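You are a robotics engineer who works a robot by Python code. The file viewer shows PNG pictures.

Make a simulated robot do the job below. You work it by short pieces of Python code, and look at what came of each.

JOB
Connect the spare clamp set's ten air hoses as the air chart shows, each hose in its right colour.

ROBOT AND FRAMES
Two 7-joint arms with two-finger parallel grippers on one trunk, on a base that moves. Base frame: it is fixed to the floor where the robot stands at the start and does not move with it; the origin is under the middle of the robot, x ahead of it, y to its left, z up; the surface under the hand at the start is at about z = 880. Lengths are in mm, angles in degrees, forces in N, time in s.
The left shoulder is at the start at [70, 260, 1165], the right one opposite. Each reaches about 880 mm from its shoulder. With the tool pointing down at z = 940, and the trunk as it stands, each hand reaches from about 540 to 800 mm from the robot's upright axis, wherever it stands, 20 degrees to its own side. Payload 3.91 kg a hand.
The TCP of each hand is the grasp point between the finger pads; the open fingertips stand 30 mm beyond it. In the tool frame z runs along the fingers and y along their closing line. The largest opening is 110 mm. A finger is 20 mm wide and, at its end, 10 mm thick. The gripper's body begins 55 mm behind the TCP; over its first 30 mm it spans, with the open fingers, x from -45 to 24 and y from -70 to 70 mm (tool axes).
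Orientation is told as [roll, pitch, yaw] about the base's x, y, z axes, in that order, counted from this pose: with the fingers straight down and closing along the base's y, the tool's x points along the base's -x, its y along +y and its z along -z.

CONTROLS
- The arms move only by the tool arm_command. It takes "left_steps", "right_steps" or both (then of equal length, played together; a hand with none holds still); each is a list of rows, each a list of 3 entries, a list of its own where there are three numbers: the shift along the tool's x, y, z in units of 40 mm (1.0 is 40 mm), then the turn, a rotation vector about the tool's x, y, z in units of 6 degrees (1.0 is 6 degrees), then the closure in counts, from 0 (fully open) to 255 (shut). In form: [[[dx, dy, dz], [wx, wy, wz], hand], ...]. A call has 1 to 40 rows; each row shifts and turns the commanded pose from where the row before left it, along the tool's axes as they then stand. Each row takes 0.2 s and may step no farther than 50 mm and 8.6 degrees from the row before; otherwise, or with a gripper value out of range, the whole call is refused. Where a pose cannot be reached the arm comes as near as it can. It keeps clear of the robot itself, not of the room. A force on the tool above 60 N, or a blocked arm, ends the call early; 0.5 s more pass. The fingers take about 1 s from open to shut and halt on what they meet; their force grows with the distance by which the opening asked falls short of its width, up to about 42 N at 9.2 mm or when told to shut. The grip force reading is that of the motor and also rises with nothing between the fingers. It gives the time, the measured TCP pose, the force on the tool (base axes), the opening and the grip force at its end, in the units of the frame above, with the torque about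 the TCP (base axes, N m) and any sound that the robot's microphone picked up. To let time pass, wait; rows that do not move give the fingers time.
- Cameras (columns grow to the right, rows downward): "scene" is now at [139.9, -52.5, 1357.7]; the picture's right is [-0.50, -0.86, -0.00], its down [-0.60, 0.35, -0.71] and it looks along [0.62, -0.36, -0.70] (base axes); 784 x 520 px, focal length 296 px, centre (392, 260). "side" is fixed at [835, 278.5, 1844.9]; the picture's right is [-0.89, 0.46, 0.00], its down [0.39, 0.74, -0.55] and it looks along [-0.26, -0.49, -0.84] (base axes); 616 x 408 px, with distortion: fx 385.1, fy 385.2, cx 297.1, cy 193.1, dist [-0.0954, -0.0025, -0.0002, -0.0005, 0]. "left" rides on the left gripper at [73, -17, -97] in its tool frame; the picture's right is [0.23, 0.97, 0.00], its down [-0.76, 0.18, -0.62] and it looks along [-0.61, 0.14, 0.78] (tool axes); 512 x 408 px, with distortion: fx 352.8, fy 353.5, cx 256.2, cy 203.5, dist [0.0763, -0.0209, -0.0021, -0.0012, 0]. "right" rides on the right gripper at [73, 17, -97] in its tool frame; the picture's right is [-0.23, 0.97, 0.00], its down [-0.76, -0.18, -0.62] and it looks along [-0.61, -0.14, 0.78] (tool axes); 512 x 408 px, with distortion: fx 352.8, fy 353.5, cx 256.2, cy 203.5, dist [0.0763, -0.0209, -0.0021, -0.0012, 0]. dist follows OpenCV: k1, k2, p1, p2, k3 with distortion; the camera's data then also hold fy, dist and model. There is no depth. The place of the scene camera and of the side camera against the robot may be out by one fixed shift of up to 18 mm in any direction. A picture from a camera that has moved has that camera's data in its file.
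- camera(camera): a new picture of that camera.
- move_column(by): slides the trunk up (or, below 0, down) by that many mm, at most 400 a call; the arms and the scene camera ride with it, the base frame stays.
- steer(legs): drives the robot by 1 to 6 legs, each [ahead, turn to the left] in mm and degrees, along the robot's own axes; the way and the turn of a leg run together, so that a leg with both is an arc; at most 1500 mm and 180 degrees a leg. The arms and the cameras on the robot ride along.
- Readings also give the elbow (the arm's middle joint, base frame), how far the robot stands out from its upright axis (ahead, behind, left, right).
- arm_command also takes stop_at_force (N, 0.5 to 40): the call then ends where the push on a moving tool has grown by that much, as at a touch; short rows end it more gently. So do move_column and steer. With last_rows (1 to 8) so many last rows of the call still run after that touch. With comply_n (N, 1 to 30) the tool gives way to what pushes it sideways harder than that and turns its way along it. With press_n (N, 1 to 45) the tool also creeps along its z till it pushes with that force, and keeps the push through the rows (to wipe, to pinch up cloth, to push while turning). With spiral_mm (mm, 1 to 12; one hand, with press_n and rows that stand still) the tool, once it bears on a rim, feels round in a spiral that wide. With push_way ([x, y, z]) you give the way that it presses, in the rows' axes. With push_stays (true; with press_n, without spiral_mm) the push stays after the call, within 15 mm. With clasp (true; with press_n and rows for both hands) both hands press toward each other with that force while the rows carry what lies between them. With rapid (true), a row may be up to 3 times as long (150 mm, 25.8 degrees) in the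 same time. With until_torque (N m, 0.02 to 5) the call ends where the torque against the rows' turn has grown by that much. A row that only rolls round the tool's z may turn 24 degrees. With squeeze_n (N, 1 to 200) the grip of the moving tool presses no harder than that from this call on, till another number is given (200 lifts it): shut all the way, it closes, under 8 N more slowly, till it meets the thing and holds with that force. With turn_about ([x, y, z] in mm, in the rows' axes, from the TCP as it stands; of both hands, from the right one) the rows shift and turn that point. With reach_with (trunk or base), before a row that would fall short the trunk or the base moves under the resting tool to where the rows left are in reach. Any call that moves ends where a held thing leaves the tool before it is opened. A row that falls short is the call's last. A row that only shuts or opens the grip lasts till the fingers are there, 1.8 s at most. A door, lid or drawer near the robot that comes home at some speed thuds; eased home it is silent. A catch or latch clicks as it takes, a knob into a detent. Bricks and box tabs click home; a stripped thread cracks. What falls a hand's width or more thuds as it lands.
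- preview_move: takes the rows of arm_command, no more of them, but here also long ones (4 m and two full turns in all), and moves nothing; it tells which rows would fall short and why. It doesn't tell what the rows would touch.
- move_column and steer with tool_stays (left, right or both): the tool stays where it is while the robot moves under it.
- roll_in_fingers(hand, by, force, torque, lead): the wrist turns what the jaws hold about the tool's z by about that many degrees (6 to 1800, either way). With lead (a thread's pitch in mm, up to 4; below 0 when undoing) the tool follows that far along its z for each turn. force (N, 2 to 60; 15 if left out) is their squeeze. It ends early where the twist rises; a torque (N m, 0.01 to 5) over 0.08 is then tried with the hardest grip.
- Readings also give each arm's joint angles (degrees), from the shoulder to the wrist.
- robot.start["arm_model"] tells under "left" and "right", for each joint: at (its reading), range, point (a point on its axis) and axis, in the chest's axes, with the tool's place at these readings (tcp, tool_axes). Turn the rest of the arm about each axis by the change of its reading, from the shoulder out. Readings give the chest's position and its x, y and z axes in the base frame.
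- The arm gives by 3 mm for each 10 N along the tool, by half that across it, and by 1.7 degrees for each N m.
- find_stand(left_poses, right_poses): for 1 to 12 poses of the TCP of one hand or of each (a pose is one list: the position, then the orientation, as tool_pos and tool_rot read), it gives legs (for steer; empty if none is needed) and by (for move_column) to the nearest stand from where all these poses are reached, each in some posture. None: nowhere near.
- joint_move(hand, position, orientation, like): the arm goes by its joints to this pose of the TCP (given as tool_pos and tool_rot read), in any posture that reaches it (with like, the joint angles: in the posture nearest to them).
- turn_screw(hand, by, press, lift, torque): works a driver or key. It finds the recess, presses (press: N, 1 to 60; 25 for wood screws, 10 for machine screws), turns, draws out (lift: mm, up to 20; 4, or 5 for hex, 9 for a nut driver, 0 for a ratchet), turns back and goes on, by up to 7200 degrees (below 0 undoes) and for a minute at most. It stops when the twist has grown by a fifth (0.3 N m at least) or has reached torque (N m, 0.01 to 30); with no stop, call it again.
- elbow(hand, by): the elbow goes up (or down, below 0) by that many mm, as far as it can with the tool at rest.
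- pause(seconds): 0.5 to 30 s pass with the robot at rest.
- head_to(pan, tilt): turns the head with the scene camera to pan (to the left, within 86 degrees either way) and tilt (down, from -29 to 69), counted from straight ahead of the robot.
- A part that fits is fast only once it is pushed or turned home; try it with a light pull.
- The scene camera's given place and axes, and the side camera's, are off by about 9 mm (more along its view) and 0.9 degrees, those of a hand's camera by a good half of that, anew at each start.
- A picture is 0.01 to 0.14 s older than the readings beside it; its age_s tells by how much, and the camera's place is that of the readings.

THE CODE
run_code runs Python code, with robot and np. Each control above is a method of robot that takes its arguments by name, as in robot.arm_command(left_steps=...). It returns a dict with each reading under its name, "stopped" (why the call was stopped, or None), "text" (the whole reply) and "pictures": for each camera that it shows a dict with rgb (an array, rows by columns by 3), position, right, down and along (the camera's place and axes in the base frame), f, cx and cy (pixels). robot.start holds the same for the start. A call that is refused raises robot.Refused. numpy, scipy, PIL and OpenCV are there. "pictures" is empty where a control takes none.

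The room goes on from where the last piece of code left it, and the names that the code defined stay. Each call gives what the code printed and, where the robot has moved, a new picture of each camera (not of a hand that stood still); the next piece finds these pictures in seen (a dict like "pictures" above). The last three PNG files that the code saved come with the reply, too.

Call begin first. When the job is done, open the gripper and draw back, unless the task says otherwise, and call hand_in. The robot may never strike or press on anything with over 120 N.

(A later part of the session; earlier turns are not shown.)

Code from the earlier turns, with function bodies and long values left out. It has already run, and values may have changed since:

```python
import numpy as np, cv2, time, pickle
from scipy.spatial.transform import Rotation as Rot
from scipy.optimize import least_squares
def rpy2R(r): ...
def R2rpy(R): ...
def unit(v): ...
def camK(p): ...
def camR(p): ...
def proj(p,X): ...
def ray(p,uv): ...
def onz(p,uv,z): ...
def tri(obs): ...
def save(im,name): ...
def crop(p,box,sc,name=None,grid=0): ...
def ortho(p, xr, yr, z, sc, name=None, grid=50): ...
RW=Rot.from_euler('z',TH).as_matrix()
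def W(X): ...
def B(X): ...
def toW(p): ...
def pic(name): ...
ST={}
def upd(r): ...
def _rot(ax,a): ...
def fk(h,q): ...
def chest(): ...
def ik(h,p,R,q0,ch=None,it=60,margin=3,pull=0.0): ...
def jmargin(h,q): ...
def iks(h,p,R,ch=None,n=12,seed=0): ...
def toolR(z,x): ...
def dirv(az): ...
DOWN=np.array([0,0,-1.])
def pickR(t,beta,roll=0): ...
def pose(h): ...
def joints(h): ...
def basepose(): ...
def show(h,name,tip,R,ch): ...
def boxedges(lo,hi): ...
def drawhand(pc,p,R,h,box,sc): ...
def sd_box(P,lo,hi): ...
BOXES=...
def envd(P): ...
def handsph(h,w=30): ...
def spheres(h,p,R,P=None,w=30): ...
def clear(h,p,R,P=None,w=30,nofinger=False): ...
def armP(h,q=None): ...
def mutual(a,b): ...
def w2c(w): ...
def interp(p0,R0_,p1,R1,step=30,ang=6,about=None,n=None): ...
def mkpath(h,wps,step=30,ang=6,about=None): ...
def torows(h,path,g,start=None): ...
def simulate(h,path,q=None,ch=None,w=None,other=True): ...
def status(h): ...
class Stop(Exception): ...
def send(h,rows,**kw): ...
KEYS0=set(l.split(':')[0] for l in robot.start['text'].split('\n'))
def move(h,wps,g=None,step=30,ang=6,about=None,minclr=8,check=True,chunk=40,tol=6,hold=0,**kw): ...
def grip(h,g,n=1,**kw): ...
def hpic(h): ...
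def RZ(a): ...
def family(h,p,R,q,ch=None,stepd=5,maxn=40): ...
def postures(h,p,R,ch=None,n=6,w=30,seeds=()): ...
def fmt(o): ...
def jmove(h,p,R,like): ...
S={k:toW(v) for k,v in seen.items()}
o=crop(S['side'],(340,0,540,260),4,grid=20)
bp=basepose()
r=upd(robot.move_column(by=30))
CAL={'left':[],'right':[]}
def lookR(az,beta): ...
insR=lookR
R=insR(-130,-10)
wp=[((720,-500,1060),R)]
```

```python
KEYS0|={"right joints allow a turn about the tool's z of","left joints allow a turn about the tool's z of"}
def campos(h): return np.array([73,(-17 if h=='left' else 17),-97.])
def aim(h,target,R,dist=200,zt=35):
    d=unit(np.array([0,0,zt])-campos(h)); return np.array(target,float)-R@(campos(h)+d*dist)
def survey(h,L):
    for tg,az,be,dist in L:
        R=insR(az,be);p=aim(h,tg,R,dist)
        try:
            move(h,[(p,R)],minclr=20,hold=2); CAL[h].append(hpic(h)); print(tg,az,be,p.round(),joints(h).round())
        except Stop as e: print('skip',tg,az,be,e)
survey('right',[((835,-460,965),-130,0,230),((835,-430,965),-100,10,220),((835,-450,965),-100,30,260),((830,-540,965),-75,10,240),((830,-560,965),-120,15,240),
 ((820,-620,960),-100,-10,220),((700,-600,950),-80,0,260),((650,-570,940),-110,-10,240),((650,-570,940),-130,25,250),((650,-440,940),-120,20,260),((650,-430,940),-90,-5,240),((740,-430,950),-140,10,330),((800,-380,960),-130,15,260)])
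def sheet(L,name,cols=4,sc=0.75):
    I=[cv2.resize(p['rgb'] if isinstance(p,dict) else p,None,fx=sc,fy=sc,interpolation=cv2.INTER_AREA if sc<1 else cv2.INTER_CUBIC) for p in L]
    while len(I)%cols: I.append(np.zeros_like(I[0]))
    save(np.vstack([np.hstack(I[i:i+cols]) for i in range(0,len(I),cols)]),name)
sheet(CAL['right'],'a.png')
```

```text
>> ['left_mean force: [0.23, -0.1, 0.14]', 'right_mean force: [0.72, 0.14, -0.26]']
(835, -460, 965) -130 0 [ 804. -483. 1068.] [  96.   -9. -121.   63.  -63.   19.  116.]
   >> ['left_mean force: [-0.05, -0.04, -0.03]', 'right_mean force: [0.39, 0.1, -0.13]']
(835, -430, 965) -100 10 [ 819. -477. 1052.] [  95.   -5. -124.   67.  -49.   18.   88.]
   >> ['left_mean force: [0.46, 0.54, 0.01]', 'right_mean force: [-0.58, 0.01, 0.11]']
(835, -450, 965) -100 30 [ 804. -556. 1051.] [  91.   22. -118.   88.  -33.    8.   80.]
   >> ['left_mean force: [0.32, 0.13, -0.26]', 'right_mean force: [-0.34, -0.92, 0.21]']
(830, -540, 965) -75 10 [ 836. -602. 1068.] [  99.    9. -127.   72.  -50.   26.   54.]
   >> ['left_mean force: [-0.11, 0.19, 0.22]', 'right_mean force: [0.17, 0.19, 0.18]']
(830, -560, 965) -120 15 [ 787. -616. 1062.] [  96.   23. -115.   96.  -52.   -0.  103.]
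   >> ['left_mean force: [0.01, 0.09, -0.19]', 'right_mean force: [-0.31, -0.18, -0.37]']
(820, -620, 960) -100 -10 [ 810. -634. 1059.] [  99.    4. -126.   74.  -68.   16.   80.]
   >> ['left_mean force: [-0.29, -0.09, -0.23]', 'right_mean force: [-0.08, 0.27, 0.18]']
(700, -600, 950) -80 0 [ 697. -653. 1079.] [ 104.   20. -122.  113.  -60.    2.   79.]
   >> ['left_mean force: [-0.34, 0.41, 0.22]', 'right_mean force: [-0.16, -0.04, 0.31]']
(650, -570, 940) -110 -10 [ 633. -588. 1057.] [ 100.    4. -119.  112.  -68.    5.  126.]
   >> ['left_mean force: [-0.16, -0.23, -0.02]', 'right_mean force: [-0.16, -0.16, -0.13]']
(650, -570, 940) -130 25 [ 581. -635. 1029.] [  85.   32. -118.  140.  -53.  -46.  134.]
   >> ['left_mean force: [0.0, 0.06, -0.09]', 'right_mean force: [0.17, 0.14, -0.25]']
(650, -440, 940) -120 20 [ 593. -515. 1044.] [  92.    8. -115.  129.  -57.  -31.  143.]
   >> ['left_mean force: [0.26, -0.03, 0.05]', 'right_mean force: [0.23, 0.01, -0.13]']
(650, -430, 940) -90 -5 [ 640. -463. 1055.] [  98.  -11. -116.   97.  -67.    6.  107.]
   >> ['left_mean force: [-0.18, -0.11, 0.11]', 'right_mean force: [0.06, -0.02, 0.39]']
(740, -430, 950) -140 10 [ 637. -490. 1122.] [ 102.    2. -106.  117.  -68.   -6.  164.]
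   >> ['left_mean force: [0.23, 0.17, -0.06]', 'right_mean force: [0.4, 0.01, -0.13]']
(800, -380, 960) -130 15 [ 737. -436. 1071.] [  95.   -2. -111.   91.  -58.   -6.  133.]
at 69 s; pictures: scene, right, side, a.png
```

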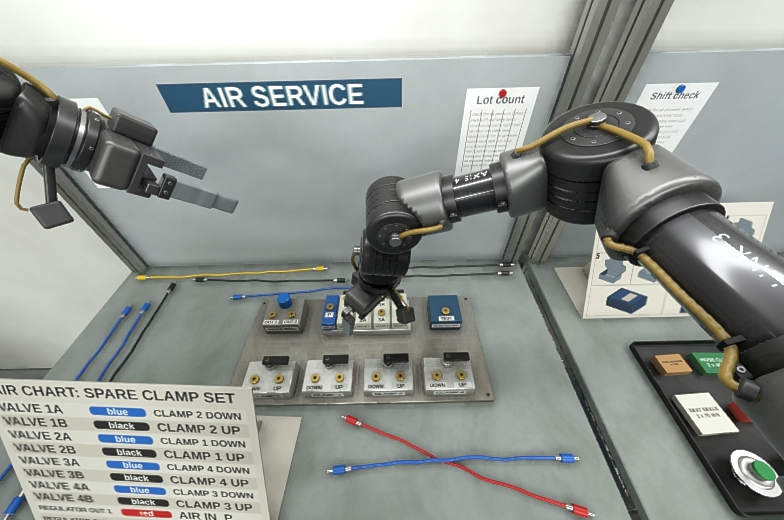

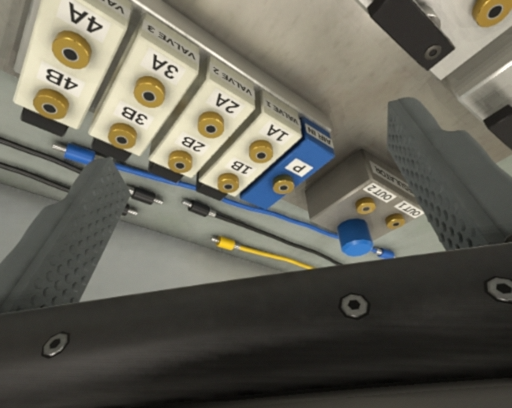

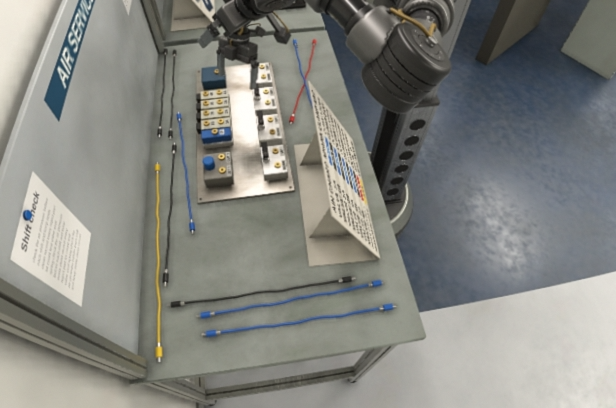

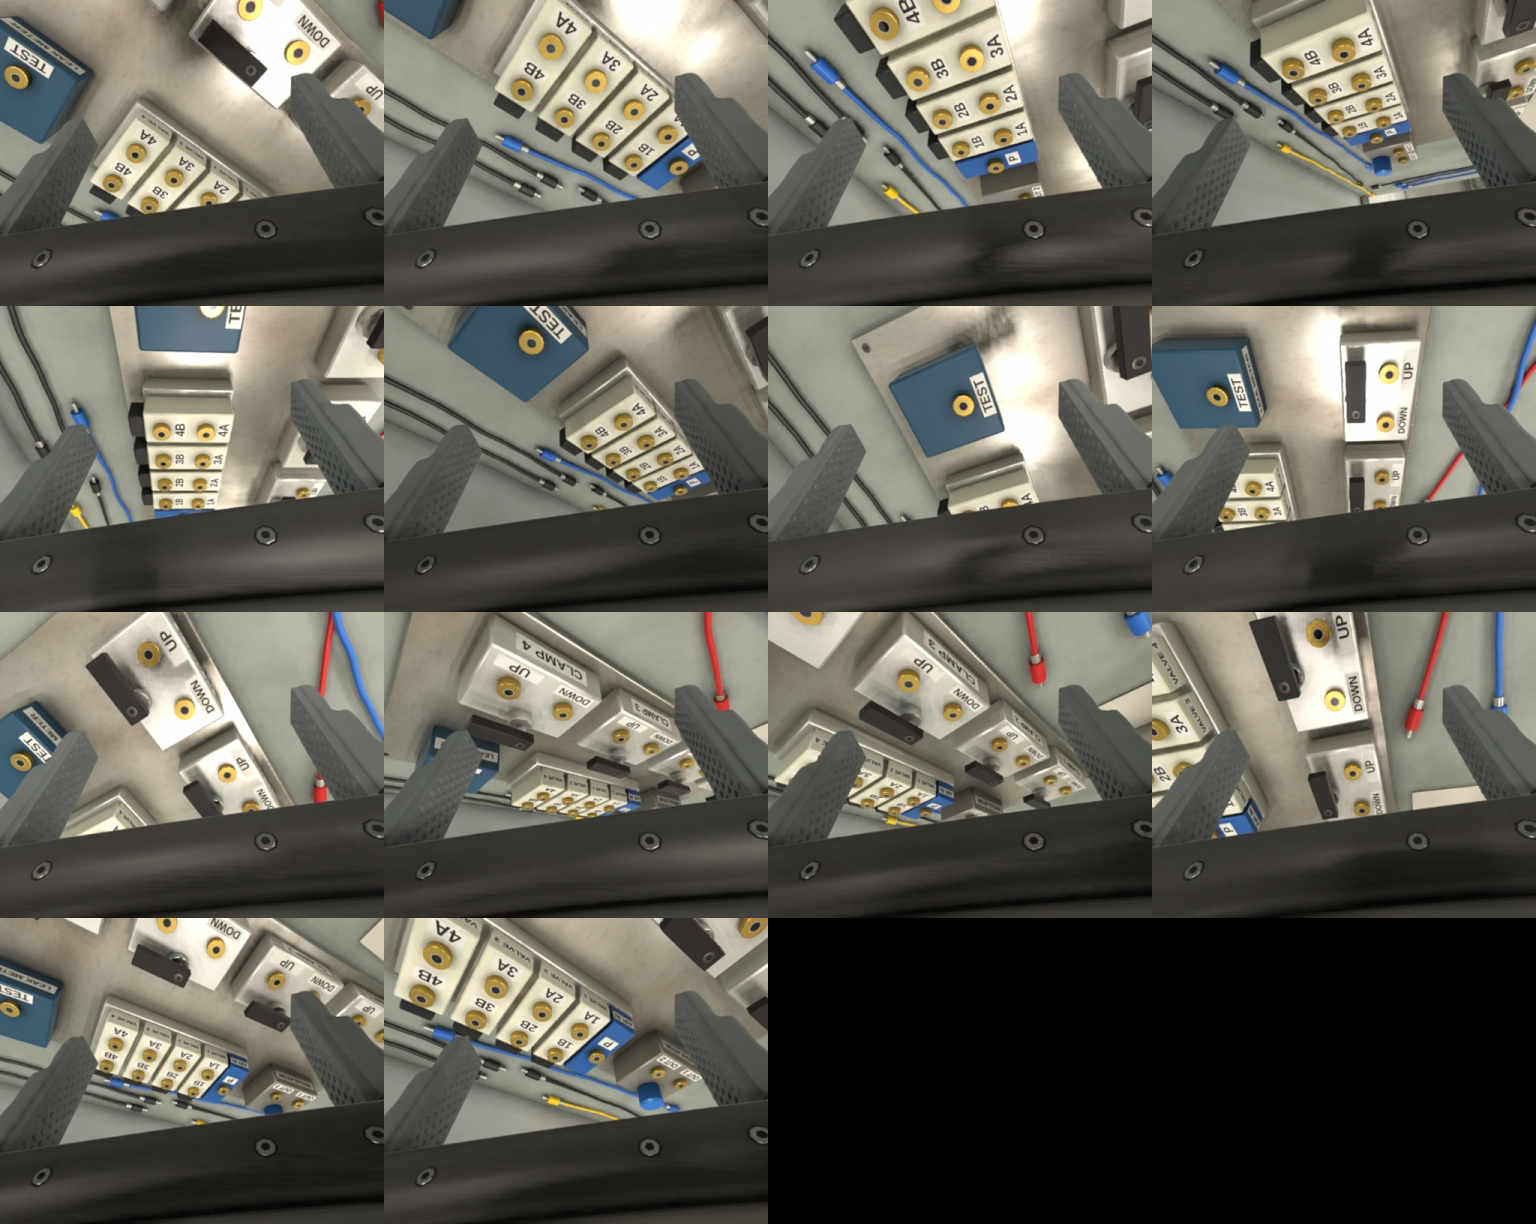

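```python
KEYS0|={'left_mean force','right_mean force'}
move('right',[((680,-760,1200),insR(-115,30))]); print(status('right'))
move('left',[((800,-220,1200),insR(110,20))]); print(status('left'))
survey('left',[((825,-250,950),110,0,250),((825,-290,950),90,20,240),((830,-380,965),100,25,260),((830,-400,965),125,5,230),((820,-230,950),70,-5,230),((825,-220,950),125,20,260),((700,-250,945),60,10,280),((660,-230,940),50,5,260),((660,-300,940),70,15,270),((680,-400,940),100,10,260),((740,-450,950),120,20,330),((800,-300,950),95,5,300)])
sheet(CAL['left'],'a.png')
```

```text
right: p=[ 678.7 -759.5 1202.9] z=[ 0.21  0.46 -0.87] x=[-0.37 -0.78 -0.5 ] F=[-0.9 -0.2 -0.7] w=109.9 gf=0.0 q=[ 110.   63. -108.  129.  -54.    6.   93.] elb=[  485. -1074.  1451.] clr=(209.8, 'body', 'mailer')
left: p=[ 800.8 -217.2 1199.3] z=[ 0.11 -0.32 -0.94] x=[-0.32  0.88 -0.34] F=[0.4 0.9 0.3] w=110.1 gf=0.0 q=[ 104.   44. -101.   96.  -68.   16.   75.] elb=[ 579.   12. 1457.] clr=(172.1, 'body', 'wall')
(825, -250, 950) 110 0 [ 799. -209. 1070.] [  94.   32. -111.   86.  -71.    5.   75.]
(825, -290, 950) 90 20 [ 815. -212. 1040.] [  89.   37. -110.   78.  -56.   18.   44.]
(830, -380, 965) 100 25 [ 800. -282. 1060.] [  88.   38. -104.   91.  -52.    9.   64.]
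(830, -400, 965) 125 5 [ 796. -367. 1064.] [  90.   16. -104.   84.  -72.    1.  103.]
(820, -230, 950) 70 -5 [ 822. -200. 1056.] [  97.   26. -122.   81.  -66.    7.   35.]
(825, -220, 950) 125 20 [ 762. -151. 1054.] [  90.   55. -109.  102.  -52.    0.   80.]
(700, -250, 945) 60 10 [ 731. -168. 1079.] [  98.   45. -116.  100.  -66.   12.   25.]
(660, -230, 940) 50 5 [ 691. -174. 1064.] [ 101.   46. -119.  111.  -65.    4.   24.]
(660, -300, 940) 70 15 [ 679. -210. 1058.] [  94.   48. -114.  112.  -59.    6.   43.]
(680, -400, 940) 100 10 [ 655. -330. 1058.] [  92.   30. -111.  121.  -62.  -10.   97.]
skip (740, -450, 950) 120 20 check: {'err': np.float64(0.0), 'clr': (5.5, 'cam', 'chart', 3), 'mut': (334.2, 'body', 'finger', 3), 'jm': 13, 'q': array([  93.,   36., -107.,  131.,  -59.,  -18.,  119.]), 'elbow': array([ 618.,  -28., 1408.])}
(800, -300, 950) 95 5 [ 776. -216. 1107.] [ 101.   36. -114.   95.  -67.    9.   65.]
at 95 s; pictures: scene, right, left, side, a.png
```

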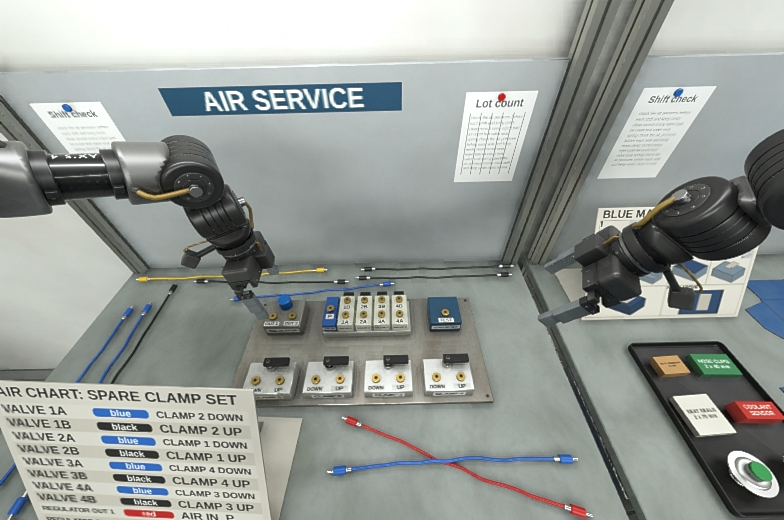

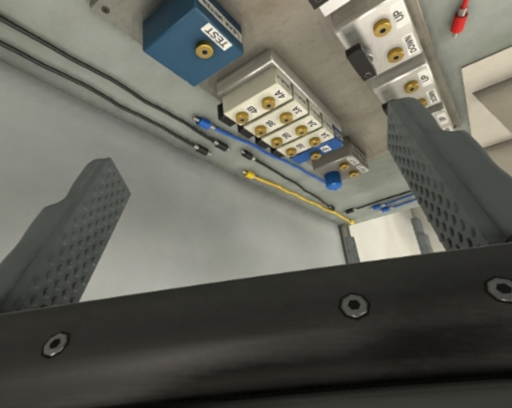

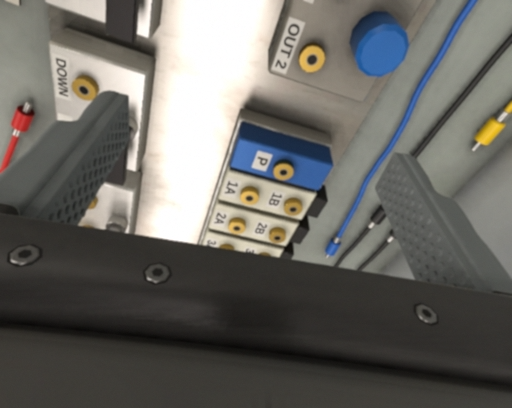

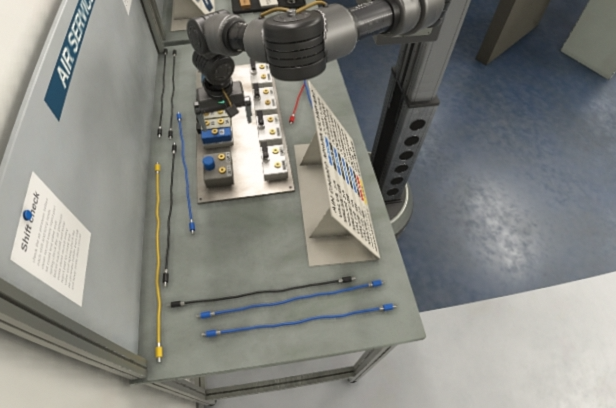

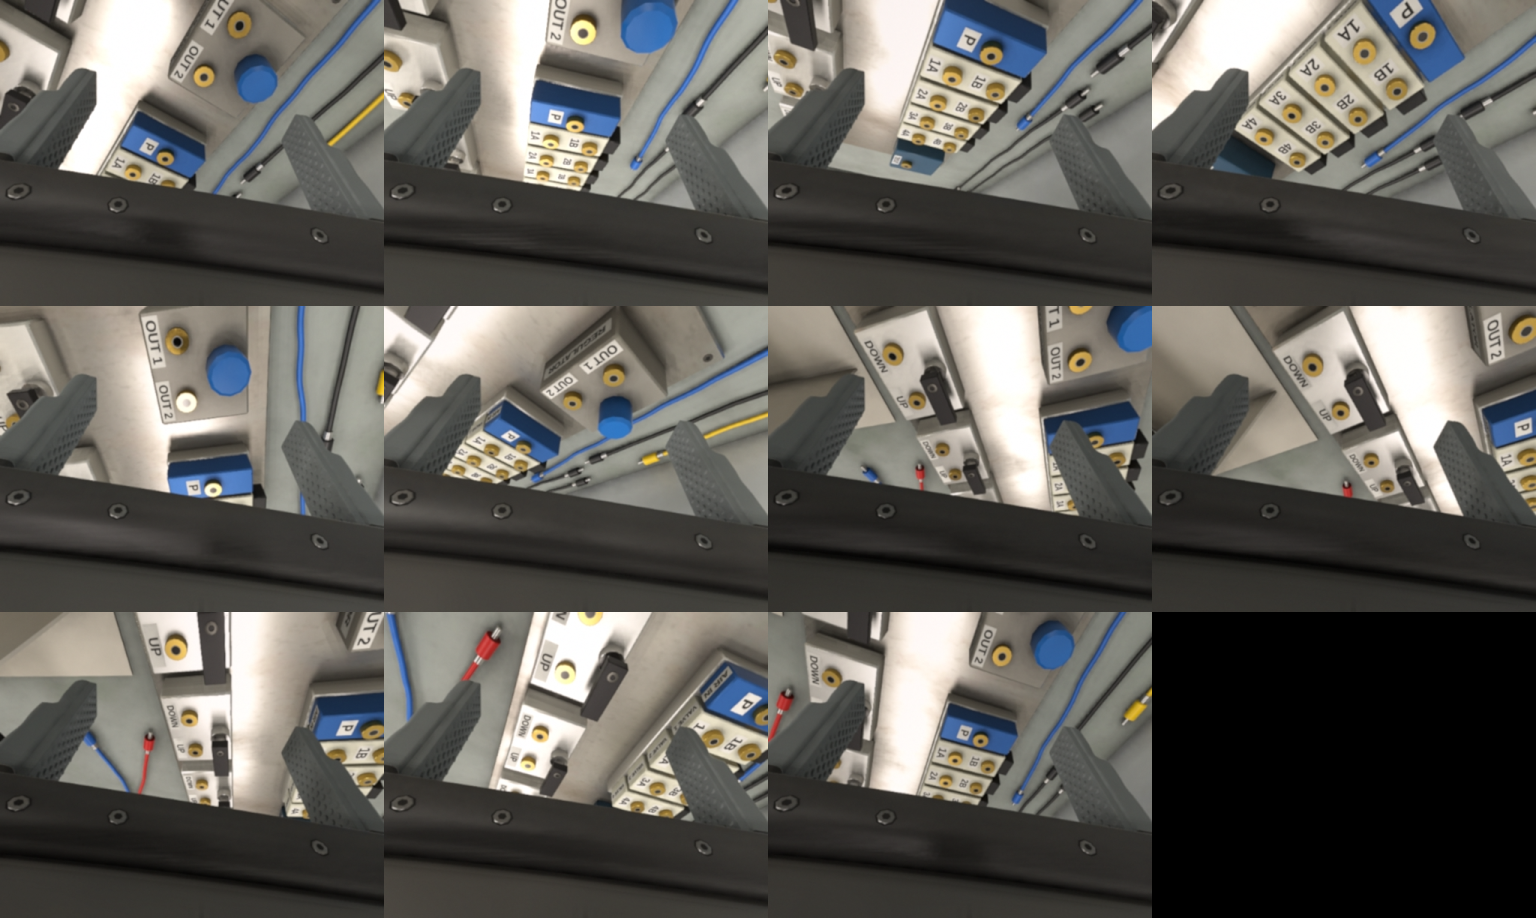

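```python
lib6=r'''
from scipy import ndimage as ndi
def holes(p,minA=12):
    im=p['rgb'].astype(np.float32);up=3
    im=cv2.resize(im,None,fx=up,fy=up,interpolation=cv2.INTER_CUBIC)
    r,g,b=im[...,0],im[...,1],im[...,2]
    y=(r+g)/2-b
    m=(y>0.30*(r+g)/2)&(y>30)&(g>0.6*r)&(r>g)
    fl=ndi.binary_fill_holes(m)&~m;lab,n=ndi.label(fl);out=[]
    for i,sl in enumerate(ndi.find_objects(lab)):
        k=lab[sl]==i+1;A=k.sum()/up/up
        if A<minA or A>1500: continue
        gr=g[sl];hi=np.percentile(gr[k],90);lo=gr[k].min()
        if lo>0.75*hi or lo>110: continue
        w=k&(gr<(hi+lo)/2)
        l2,n2=ndi.label(w)
        if n2>1: w=l2==(np.argmax(np.bincount(l2.ravel())[1:])+1)
        cy,cx=ndi.center_of_mass(w)
        out.append(((cx+sl[1].start+.5)/up-.5,(cy+sl[0].start+.5)/up-.5,A,w.sum()/up/up))
    return np.array(out).reshape(-1,4)
'''
open('lib6.py','w').write(lib6); exec(lib6)
PORT={}
for i in range(4):
    PORT[f'{i+1}A']=[818,-380-46*i,965];PORT[f'{i+1}B']=[864,-380-46*i,965]
    PORT[f'C{i+1}D']=[652,-178-138*i,940];PORT[f'C{i+1}U']=[652,-232-138*i,940]
PORT.update(P=[840,-335,965],O1=[822,-190,950],O2=[822,-240,950],L=[822,-635,955])
PORT={k:np.array(v,float) for k,v in PORT.items()}
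ALL=CAL['right']+CAL['left']
for p in ALL: p['holes']=holes(p)
def match(tol):
    M={k:[] for k in PORT}
    names=list(PORT);X=np.array([PORT[k] for k in names])
    for i,p in enumerate(ALL):
        if not len(p['holes']): continue
        V=ray(p,p['holes'][:,:2])
        for j,v in enumerate(V):
            d=np.linalg.norm(np.cross(X-p['position'],v),axis=1);k=d.argmin()
            if d[k]<tol: M[names[k]].append((i,p['holes'][j,:2]))
    return M
for tol in (22,12,8):
    M=match(tol)
    for k,L in M.items():
        if len(L)>=2:
            X,e=tri([(ALL[i],uv) for i,uv in L]);PORT[k]=X
            if tol==8: print(k,len(L),X.round(1),np.round(np.median(e),1))
crop(CAL['right'][2],(150,0,350,200),5,'a.png');
```

```text
1A 4 [ 806.5 -379.1  963.8] 5.9
1B 4 [ 848.5 -380.4  964.1] 6.0
C1D 2 [ 653.7 -178.9  926.9] 0.0
C1U 3 [ 652.  -235.4  921.5] 0.4
2A 4 [ 813.  -415.1  951.5] 1.4
2B 7 [ 859.5 -410.5  945.7] 3.1
C2D 6 [ 655.1 -309.3  928.9] 1.5
C2U 7 [ 655.6 -363.5  928.8] 2.1
3A 9 [ 812.8 -460.5  950.4] 1.9
3B 8 [ 858.6 -461.1  950.5] 1.8
C3D 6 [ 655.  -446.   926.5] 2.0
C3U 7 [ 655.2 -500.9  928.5] 3.1
4A 8 [ 812.2 -506.6  950.4] 2.3
4B 9 [ 859.  -505.4  947. ] 3.0
C4D 3 [ 654.6 -582.   930.1] 2.2
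C4U 3 [ 653.9 -636.4  930. ] 3.1
P 3 [ 827.  -347.6  968.6] 4.1
O1 3 [ 815.3 -174.1  936.7] 2.7
O2 5 [ 814.6 -223.1  939.1] 2.3
L 6 [ 815.7 -625.1  942.3] 3.0
at 95 s; pictures: a.png
```

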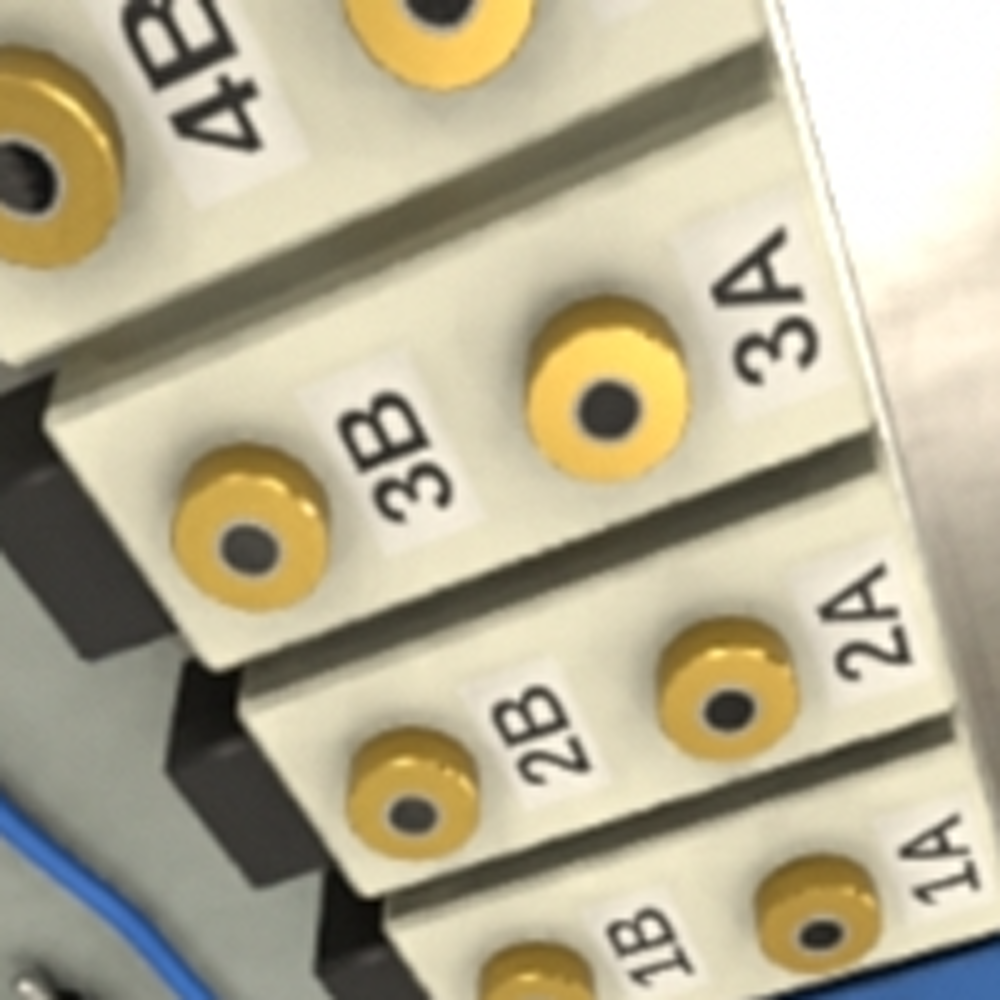

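```python
for i in range(4):
    PORT[f'{i+1}A']=np.array([813,-369-46*i,950.]);PORT[f'{i+1}B']=np.array([859,-369-46*i,950.])
    PORT[f'C{i+1}D']=np.array([655,-173-136*i,928.]);PORT[f'C{i+1}U']=np.array([655,-228-136*i,928.])
PORT['P']=np.array([835,-323,950.])
def camtool(p):
    t,R=p['tool'];return R.T@(p['position']-t),camR(p)@R
for h in CAL:
    c=np.array([camtool(p)[0] for p in CAL[h]]);print(h,c.mean(0),c.std(0));print(np.mean([camtool(p)[1] for p in CAL[h]],0))
NOM={h:(np.mean([camtool(p)[0] for p in CAL[h]],0),Rot.from_matrix([camtool(p)[1] for p in CAL[h]]).mean().as_matrix()) for h in CAL}
CX={'left':np.zeros(6),'right':np.zeros(6)}
def fix(p,x=None):
    h=p['hand'];x=CX[h] if x is None else x;t,R=p['tool'];q=dict(p)
    q['position']=t+R@(NOM[h][0]+x[:3]);M=Rot.from_rotvec(np.radians(x[3:6])).as_matrix()@NOM[h][1]@R.T
    q['right'],q['down'],q['along']=M;return q
names=list(PORT)
def BA(M,perpose=True):
    obs={}
    for k,L in M.items():
        for i,uv in L: obs.setdefault(i,[]).append((names.index(k),uv))
    idx=sorted(obs)
    def res(x):
        X=x[12:72].reshape(-1,3);out=[]
        for n,i in enumerate(idx):
            p=dict(ALL[i]);h=p['hand']
            if perpose:
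                d=x[72+6*n:78+6*n];t,R=p['tool'];p['tool']=(t+d[:3],Rot.from_rotvec(np.radians(d[3:])).as_matrix()@R)
            q=fix(p,x[:6] if h=='left' else x[6:12])
            out.append(((proj(q,X[[o[0] for o in obs[i]]])-np.array([o[1] for o in obs[i]]))/0.3).ravel())
        out.append(x[:12]/np.tile([5,5,5,.6,.6,.6],2))
        if perpose: out.append(x[72:]/np.tile([.7,.7,.7,.15,.15,.15],len(idx)))
        return np.concatenate(out)
    x0=np.r_[CX['left'],CX['right'],np.array([PORT[k] for k in names]).ravel(),np.zeros(6*len(idx) if perpose else 0)]
    r=least_squares(res,x0,loss='soft_l1',f_scale=2,max_nfev=30);n=sum(len(L) for L in M.values())
    print('n',n,'median px',np.median(np.abs(r.fun[:2*n]))*.3,'max',np.abs(r.fun[:2*n]).max()*.3)
    return r.x,idx
M=match(10);x,idx=BA(M,False);print(x[:12])
x,idx=BA(M,True);print(x[:12]);CX['left']=x[:6];CX['right']=x[6:12]
for k,X in zip(names,x[12:72].reshape(-1,3)): PORT[k]=X;print(k,len(M[k]),X.round(1))
print(x[72:].reshape(-1,6))
```

```text
left [ 72.51 -17.97 -96.99] [0.89 0.53 0.7 ]
[[ 0.23  0.97  0.  ]
 [-0.76  0.18 -0.62]
 [-0.61  0.14  0.78]]
right [ 74.11  16.21 -97.91] [1.13 0.77 0.68]
[[-0.23  0.97 -0.  ]
 [-0.76 -0.18 -0.62]
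 [-0.61 -0.14  0.78]]
n 129 median px 0.3649053864241836 max 2.4525848527409555
[  0.85   0.53 -10.48  -0.04   0.55   0.01  -1.16   5.44  -1.09   0.31   0.04   0.78]
n 129 median px 0.03832355520202668 max 0.18161619025647727
[ 1.15  0.11 -8.69  0.13  0.49 -0.01 -2.55  4.29 -0.28 -0.02 -0.06  0.73]
1A 8 [ 809.8 -363.9  950.5]
1B 7 [ 855.9 -363.9  950.4]
C1D 2 [ 651.1 -177.2  931.9]
C1U 3 [ 651.  -231.6  931.7]
2A 8 [ 809.7 -410.1  950.6]
2B 8 [ 855.9 -410.   950.5]
C2D 6 [ 651.5 -311.   932.7]
C2U 7 [ 651.6 -365.   932.7]
3A 11 [ 809.8 -456.1  950.6]
3B 9 [ 855.9 -456.1  950.5]
C3D 6 [ 651.6 -445.1  932.9]
C3U 7 [ 651.6 -499.1  932.8]
4A 9 [ 809.8 -502.2  950.6]
4B 9 [ 855.8 -502.2  950.5]
C4D 3 [ 651.5 -579.   932.8]
C4U 3 [ 651.4 -633.   932.8]
P 9 [ 829.8 -322.8  950.3]
O1 3 [ 814.7 -174.6  942.4]
O2 5 [ 814.6 -224.6  942.6]
L 6 [ 814.6 -620.1  942.6]
[[ 1.04  0.7  -0.3   0.01 -0.08  0.18]
 [-0.48  0.15  0.12  0.03  0.01 -0.02]
 [-0.53 -0.89 -0.21 -0.02  0.08  0.02]
 [-0.06  0.48  0.21 -0.03  0.02  0.06]
 [ 0.07  0.35  0.61  0.09 -0.01  0.  ]
 [-0.61  0.37 -0.16  0.03  0.05  0.  ]
 [-0.44 -0.81 -0.26 -0.07  0.04  0.  ]
 [ 0.2   0.05  0.22  0.01 -0.05 -0.04]
 [ 0.43 -0.39  0.52 -0.05 -0.09 -0.08]
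 [-0.07 -0.94 -0.56 -0.08  0.04 -0.03]
 [-0.46  0.1   0.1   0.04  0.03  0.06]
 [ 0.16  0.64 -0.25 -0.01 -0.01  0.04]
 [ 0.64  0.12 -0.22  0.02 -0.05  0.03]
 [ 0.15 -0.22  0.02  0.01  0.02 -0.11]
 [ 0.15  0.59 -0.18  0.07 -0.01  0.03]
 [-0.2  -0.51  0.64 -0.09  0.01 -0.02]
 [ 0.14  0.04 -0.38  0.01  0.02  0.01]
 [ 0.08 -0.37 -0.41  0.04  0.   -0.06]
 [ 0.11 -0.5   0.08 -0.04 -0.01  0.  ]
 [-0.05 -0.26  0.18 -0.03 -0.   -0.02]
 [-0.59  0.14  0.28  0.    0.05 -0.08]
 [ 0.14 -0.22 -0.36 -0.01  0.04  0.05]
 [ 0.57  0.59 -0.06  0.03 -0.08  0.01]
 [-0.17 -0.21  0.24 -0.03  0.01  0.01]
 [-0.1   0.91  0.16  0.08  0.02  0.01]]
at 95 s; pictures: none, as the robot has not moved
```

```python
CXa={h:CX[h].copy() for h in CX}
for h in NOM: NOM[h]=(campos(h),NOM[h][1])
def camtoolpose(p):
    h=p['hand'];R=camR(p).T@NOM[h][1];return p['position']-R@NOM[h][0],R
for p in ALL: p['tool_r']=p.get('tool_r',p['tool']);p['tool']=camtoolpose(p)
x,idx=BA(M,False);print(x[:12])
x,idx=BA(M,True);print(x[:12]);print(x[72:].reshape(-1,6).std(0))
CX['left']=x[:6];CX['right']=x[6:12]
for k,X in zip(names,x[12:72].reshape(-1,3)): PORT[k]=X
print({k:v.round(1).tolist() for k,v in PORT.items()})
print(np.array([np.r_[p['tool_r'][0]-p['tool'][0],np.degrees(Rot.from_matrix(p['tool_r'][1]@p['tool'][1].T).as_rotvec())] for p in ALL]).std(0))
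def overlay(p,pts,box,sc,col=(255,0,0),o=None,lines=False):
    o=crop(p,box,sc) if o is None else o
    uv=((proj(p,pts)-[max(box[0],0),max(box[1],0)]+.5)*sc).astype(int)
    if lines: cv2.polylines(o,[uv.astype(np.int32)],False,col,1)
    else:
        for a in uv: cv2.drawMarker(o,(int(a[0]),int(a[1])),col,cv2.MARKER_CROSS,9,1)
    return o
O=[]
for h in CAL:
    p=fix(CAL[h][3]);t,R=p['tool']
    O.append(overlay(p,[t+R@np.array([x_,y_,z_]) for x_ in(-10,10) for y_ in(-55,55) for z_ in(30,20,10,0)],(0,60,512,320),2.8))
save(np.vstack(O),'a.png')
```

```text
n 129 median px 0.422980036249399 max 3.7422369074631803
[ 0.25 -0.13 -7.19  0.32  0.55  0.04 -1.63  4.63 -2.34 -0.4   0.06  0.93]
n 129 median px 0.03258974360717559 max 0.15475018193509982
[ 0.32 -0.61 -8.48  0.17  0.56  0.02 -0.66  4.42 -0.88 -0.07 -0.1   0.69]
[0.42 0.53 0.39 0.06 0.05 0.05]
{'1A': [808.8, -365.3, 950.3], '1B': [855.0, -365.4, 950.2], 'C1D': [650.6, -177.6, 933.5], 'C1U': [650.4, -231.8, 933.0], '2A': [808.8, -411.5, 950.3], '2B': [855.0, -411.5, 950.2], 'C2D': [650.3, -312.1, 932.7], 'C2U': [650.4, -366.3, 932.6], '3A': [808.8, -457.7, 950.3], '3B': [854.9, -457.7, 950.3], 'C3D': [650.4, -446.6, 932.7], 'C3U': [650.4, -500.8, 932.6], '4A': [808.8, -503.8, 950.4], '4B': [854.8, -503.9, 950.3], 'C4D': [650.3, -580.8, 932.5], 'C4U': [650.3, -634.9, 932.4], 'P': [828.9, -324.2, 950.1], 'O1': [813.3, -175.5, 943.5], 'O2': [813.3, -225.3, 943.6], 'L': [813.6, -621.9, 942.3]}
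[0.83 1.03 0.86 0.09 0.1  0.08]
at 95 s; pictures: a.png
```

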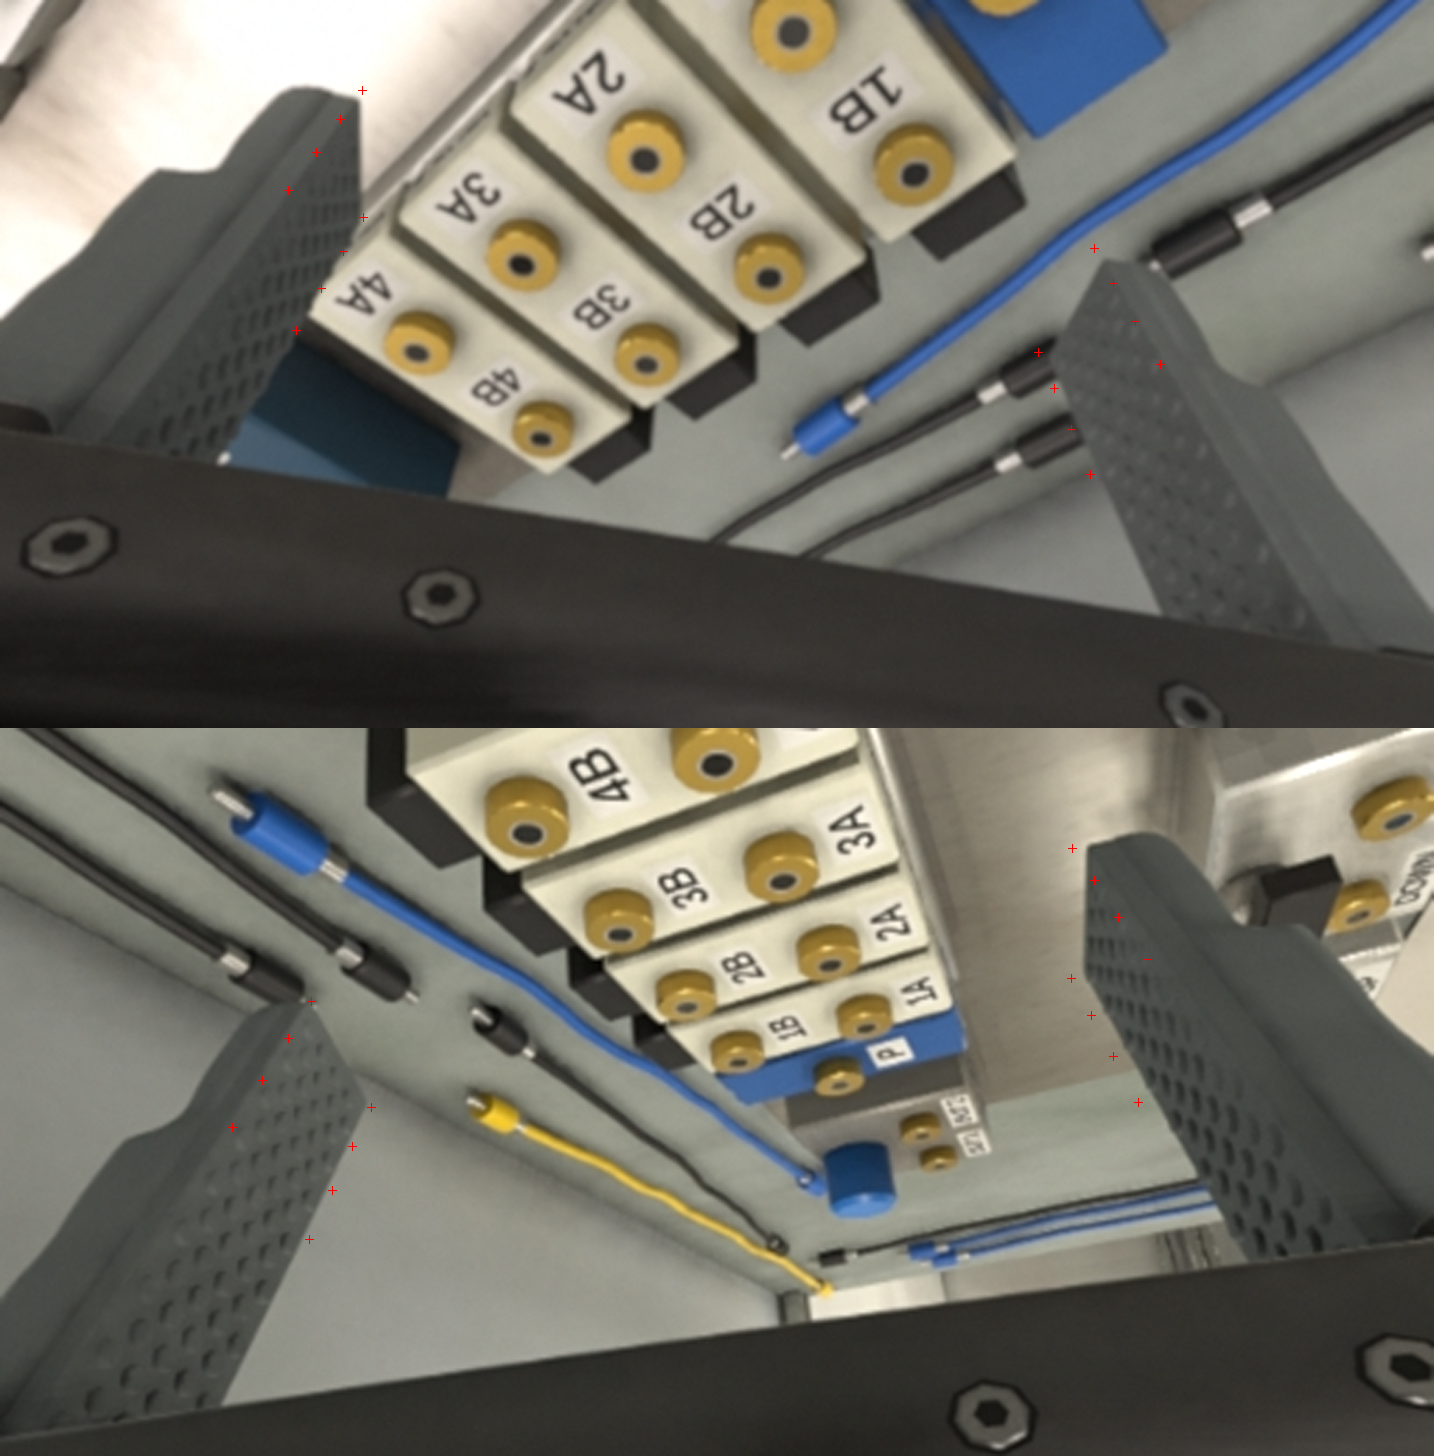

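```python
def hpic(h):
    p=pic(h);p['hand']=h;p['tool_r']=pose(h);p['tool']=camtoolpose(p);p['w']=ST[h+'_gripper_width'];p['q']=joints(h);return fix(p)
BOXES.update({'clamps':((620,-665,880),(700,-145,933)),'valves':((780,-530,880),(895,-302,951)),'reg':((785,-255,880),(885,-150,944)),'leak':((785,-665,880),(880,-580,943))})
move('left',[((800,-150,1250),insR(100,25))])
PL=[]
for tg,az,be,dist in [((520,-410,888),-90,-10,230),((540,-410,888),-60,0,200),((500,-410,888),-110,10,200)]:
    R=insR(az,be);p=aim('right',tg,R,dist)
    print(simulate('right',mkpath('right',[(p,R)])))
```

```text
{'err': np.float64(2.9), 'clr': (48.3, 'j6', 'chart', 14), 'mut': (202.1, 'j5', 'upper', 14), 'jm': 1, 'q': array([  79.,  -22., -111.,  100.,  -83.,   -8.,  124.]), 'elbow': array([ 627., -580., 1323.])}
{'err': np.float64(0.0), 'clr': (75.4, 'j6', 'chart', 14), 'mut': (246.9, 'j5', 'finger', 14), 'jm': 6, 'q': array([  83.,  -17., -121.,  101.,  -63.,  -12.,   87.]), 'elbow': array([ 646., -614., 1341.])}
{'err': np.float64(0.0), 'clr': (97.3, 'body', 'chart', 14), 'mut': (270.6, 'j5', 'upper', 14), 'jm': 4, 'q': array([  78.,  -16., -122.,  116.,  -63.,  -31.,  147.]), 'elbow': array([ 642., -622., 1309.])}
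at 97 s; pictures: scene, left, side
```

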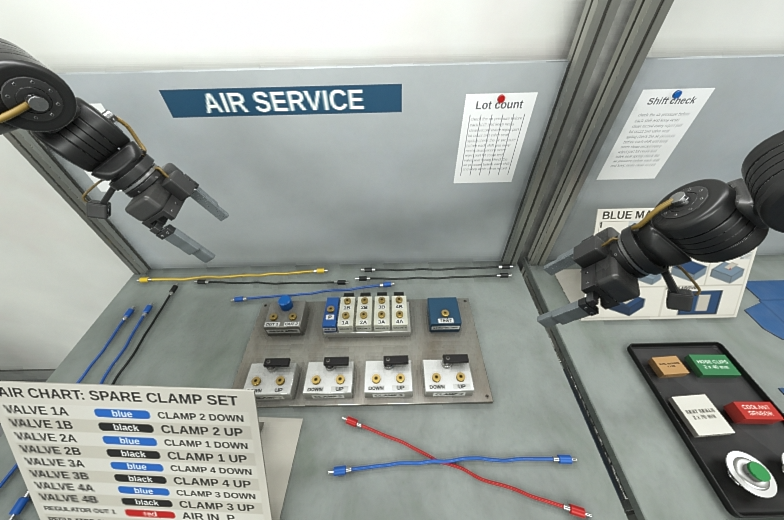

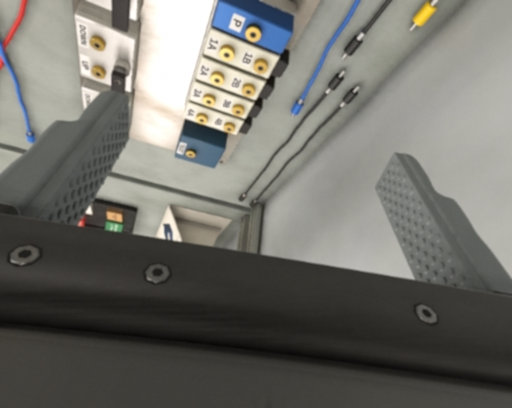

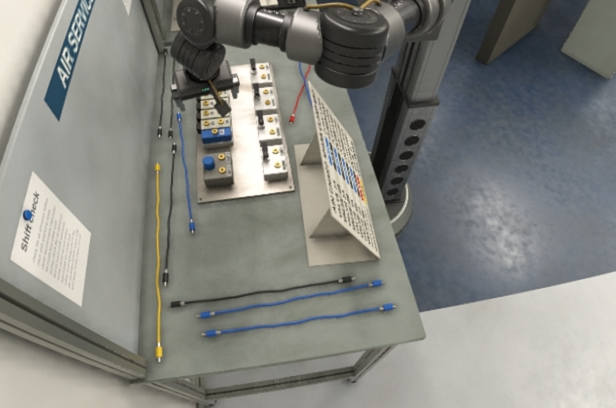

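```python
for tg,az,be,dist in [((505,-835,888),-110,-5,260),((505,-835,888),-140,-10,190),((505,-835,888),-90,-10,190),((505,-835,888),-60,-15,185)]:
    R=insR(az,be);p=aim('right',tg,R,dist)
    try:
        move('right',[(p,R)],hold=2,minclr=20);PL.append(hpic('right'));print(status('right'))
    except Stop as e: print(e)
sheet(PL,'a.png',2,1.5)
```

```text
right: p=[ 480.9 -868.7 1020.9] z=[-0.03 -0.08 -1.  ] x=[-0.34 -0.94  0.09] F=[-0.1  0.8  0.1] w=109.9 gf=0.1 q=[ 101.   54. -148.  144.  -57.  -33.   99.] elb=[  533. -1045.  1413.] clr=(190.7, 'body', 'table')
right: p=[ 495.1 -834.9  958. ] z=[-0.14 -0.11 -0.98] x=[-0.76 -0.63  0.18] F=[ 0.  -0.4  0.2] w=109.9 gf=0.0 q=[  78.   48. -126.  130.  -67.  -28.  129.] elb=[  557. -1013.  1326.] clr=(124.2, 'body', 'table')
right: p=[ 502.5 -842.3  957.4] z=[-0.   -0.17 -0.99] x=[ 0.   -0.99  0.17] F=[ 0.5 -0.7 -0.4] w=109.9 gf=0.0 q=[  77.   46. -128.  134.  -70.  -39.   87.] elb=[  564. -1005.  1320.] clr=(123.9, 'body', 'table')
right: p=[ 502.5 -837.1  954.2] z=[ 0.13 -0.23 -0.97] x=[ 0.48 -0.84  0.26] F=[0.4 0.  0.1] w=109.9 gf=0.0 q=[  76.   36. -136.  136.  -75.  -51.   76.] elb=[ 601. -955. 1305.] clr=(116.3, 'body', 'table')
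at 106 s; pictures: scene, right, side, a.png
```

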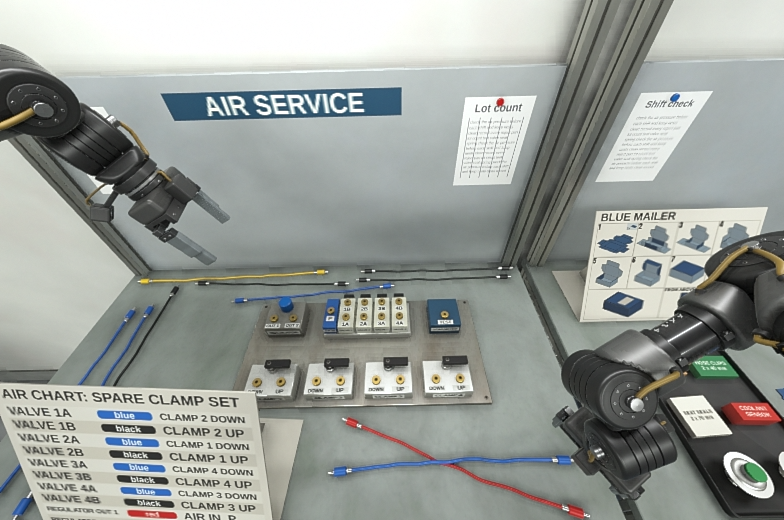

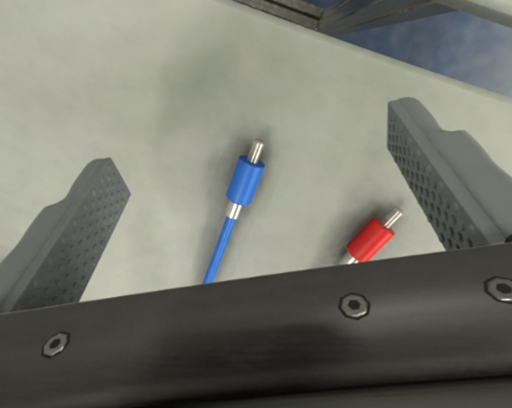

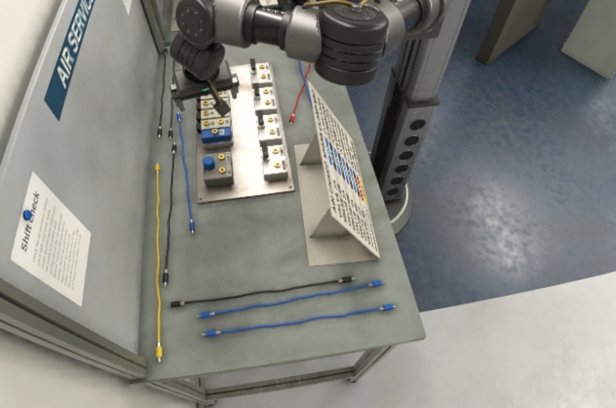

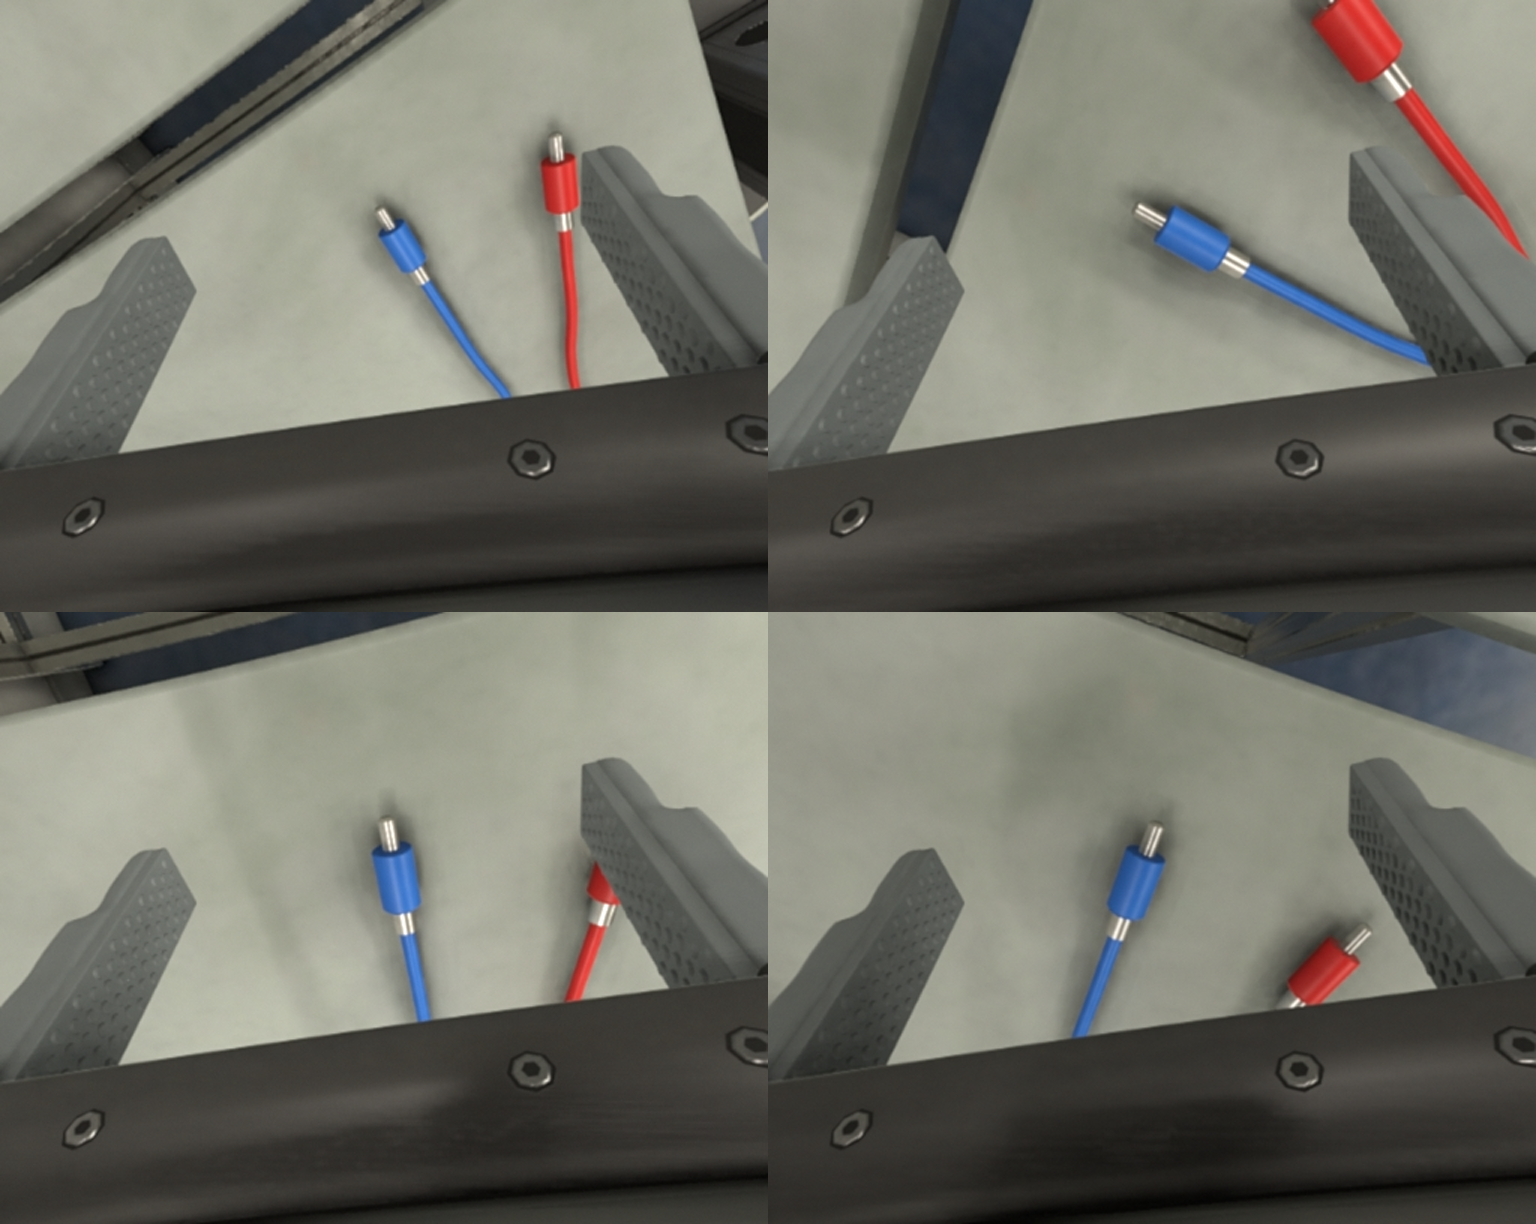

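```python
print(tri([(PL[0],(381/1.5,211/1.5)),(PL[1],((1137-768)/1.5,208/1.5)),(PL[2],(386/1.5,(820-612)/1.5)),(PL[3],((1157-768)/1.5,(825-612)/1.5))]))
O=[ortho(p,(480,520),(-865,-785),887,9,grid=10) for p in PL]
save(np.vstack([np.hstack(O[:2]),np.hstack(O[2:])]),'a.png')
```

```text
(array([ 501.22, -840.28,  887.15]), [1.3658027904045333, 0.6081069513114181, 0.48931749753564696, 1.0694768937357235])
at 106 s; pictures: a.png
```

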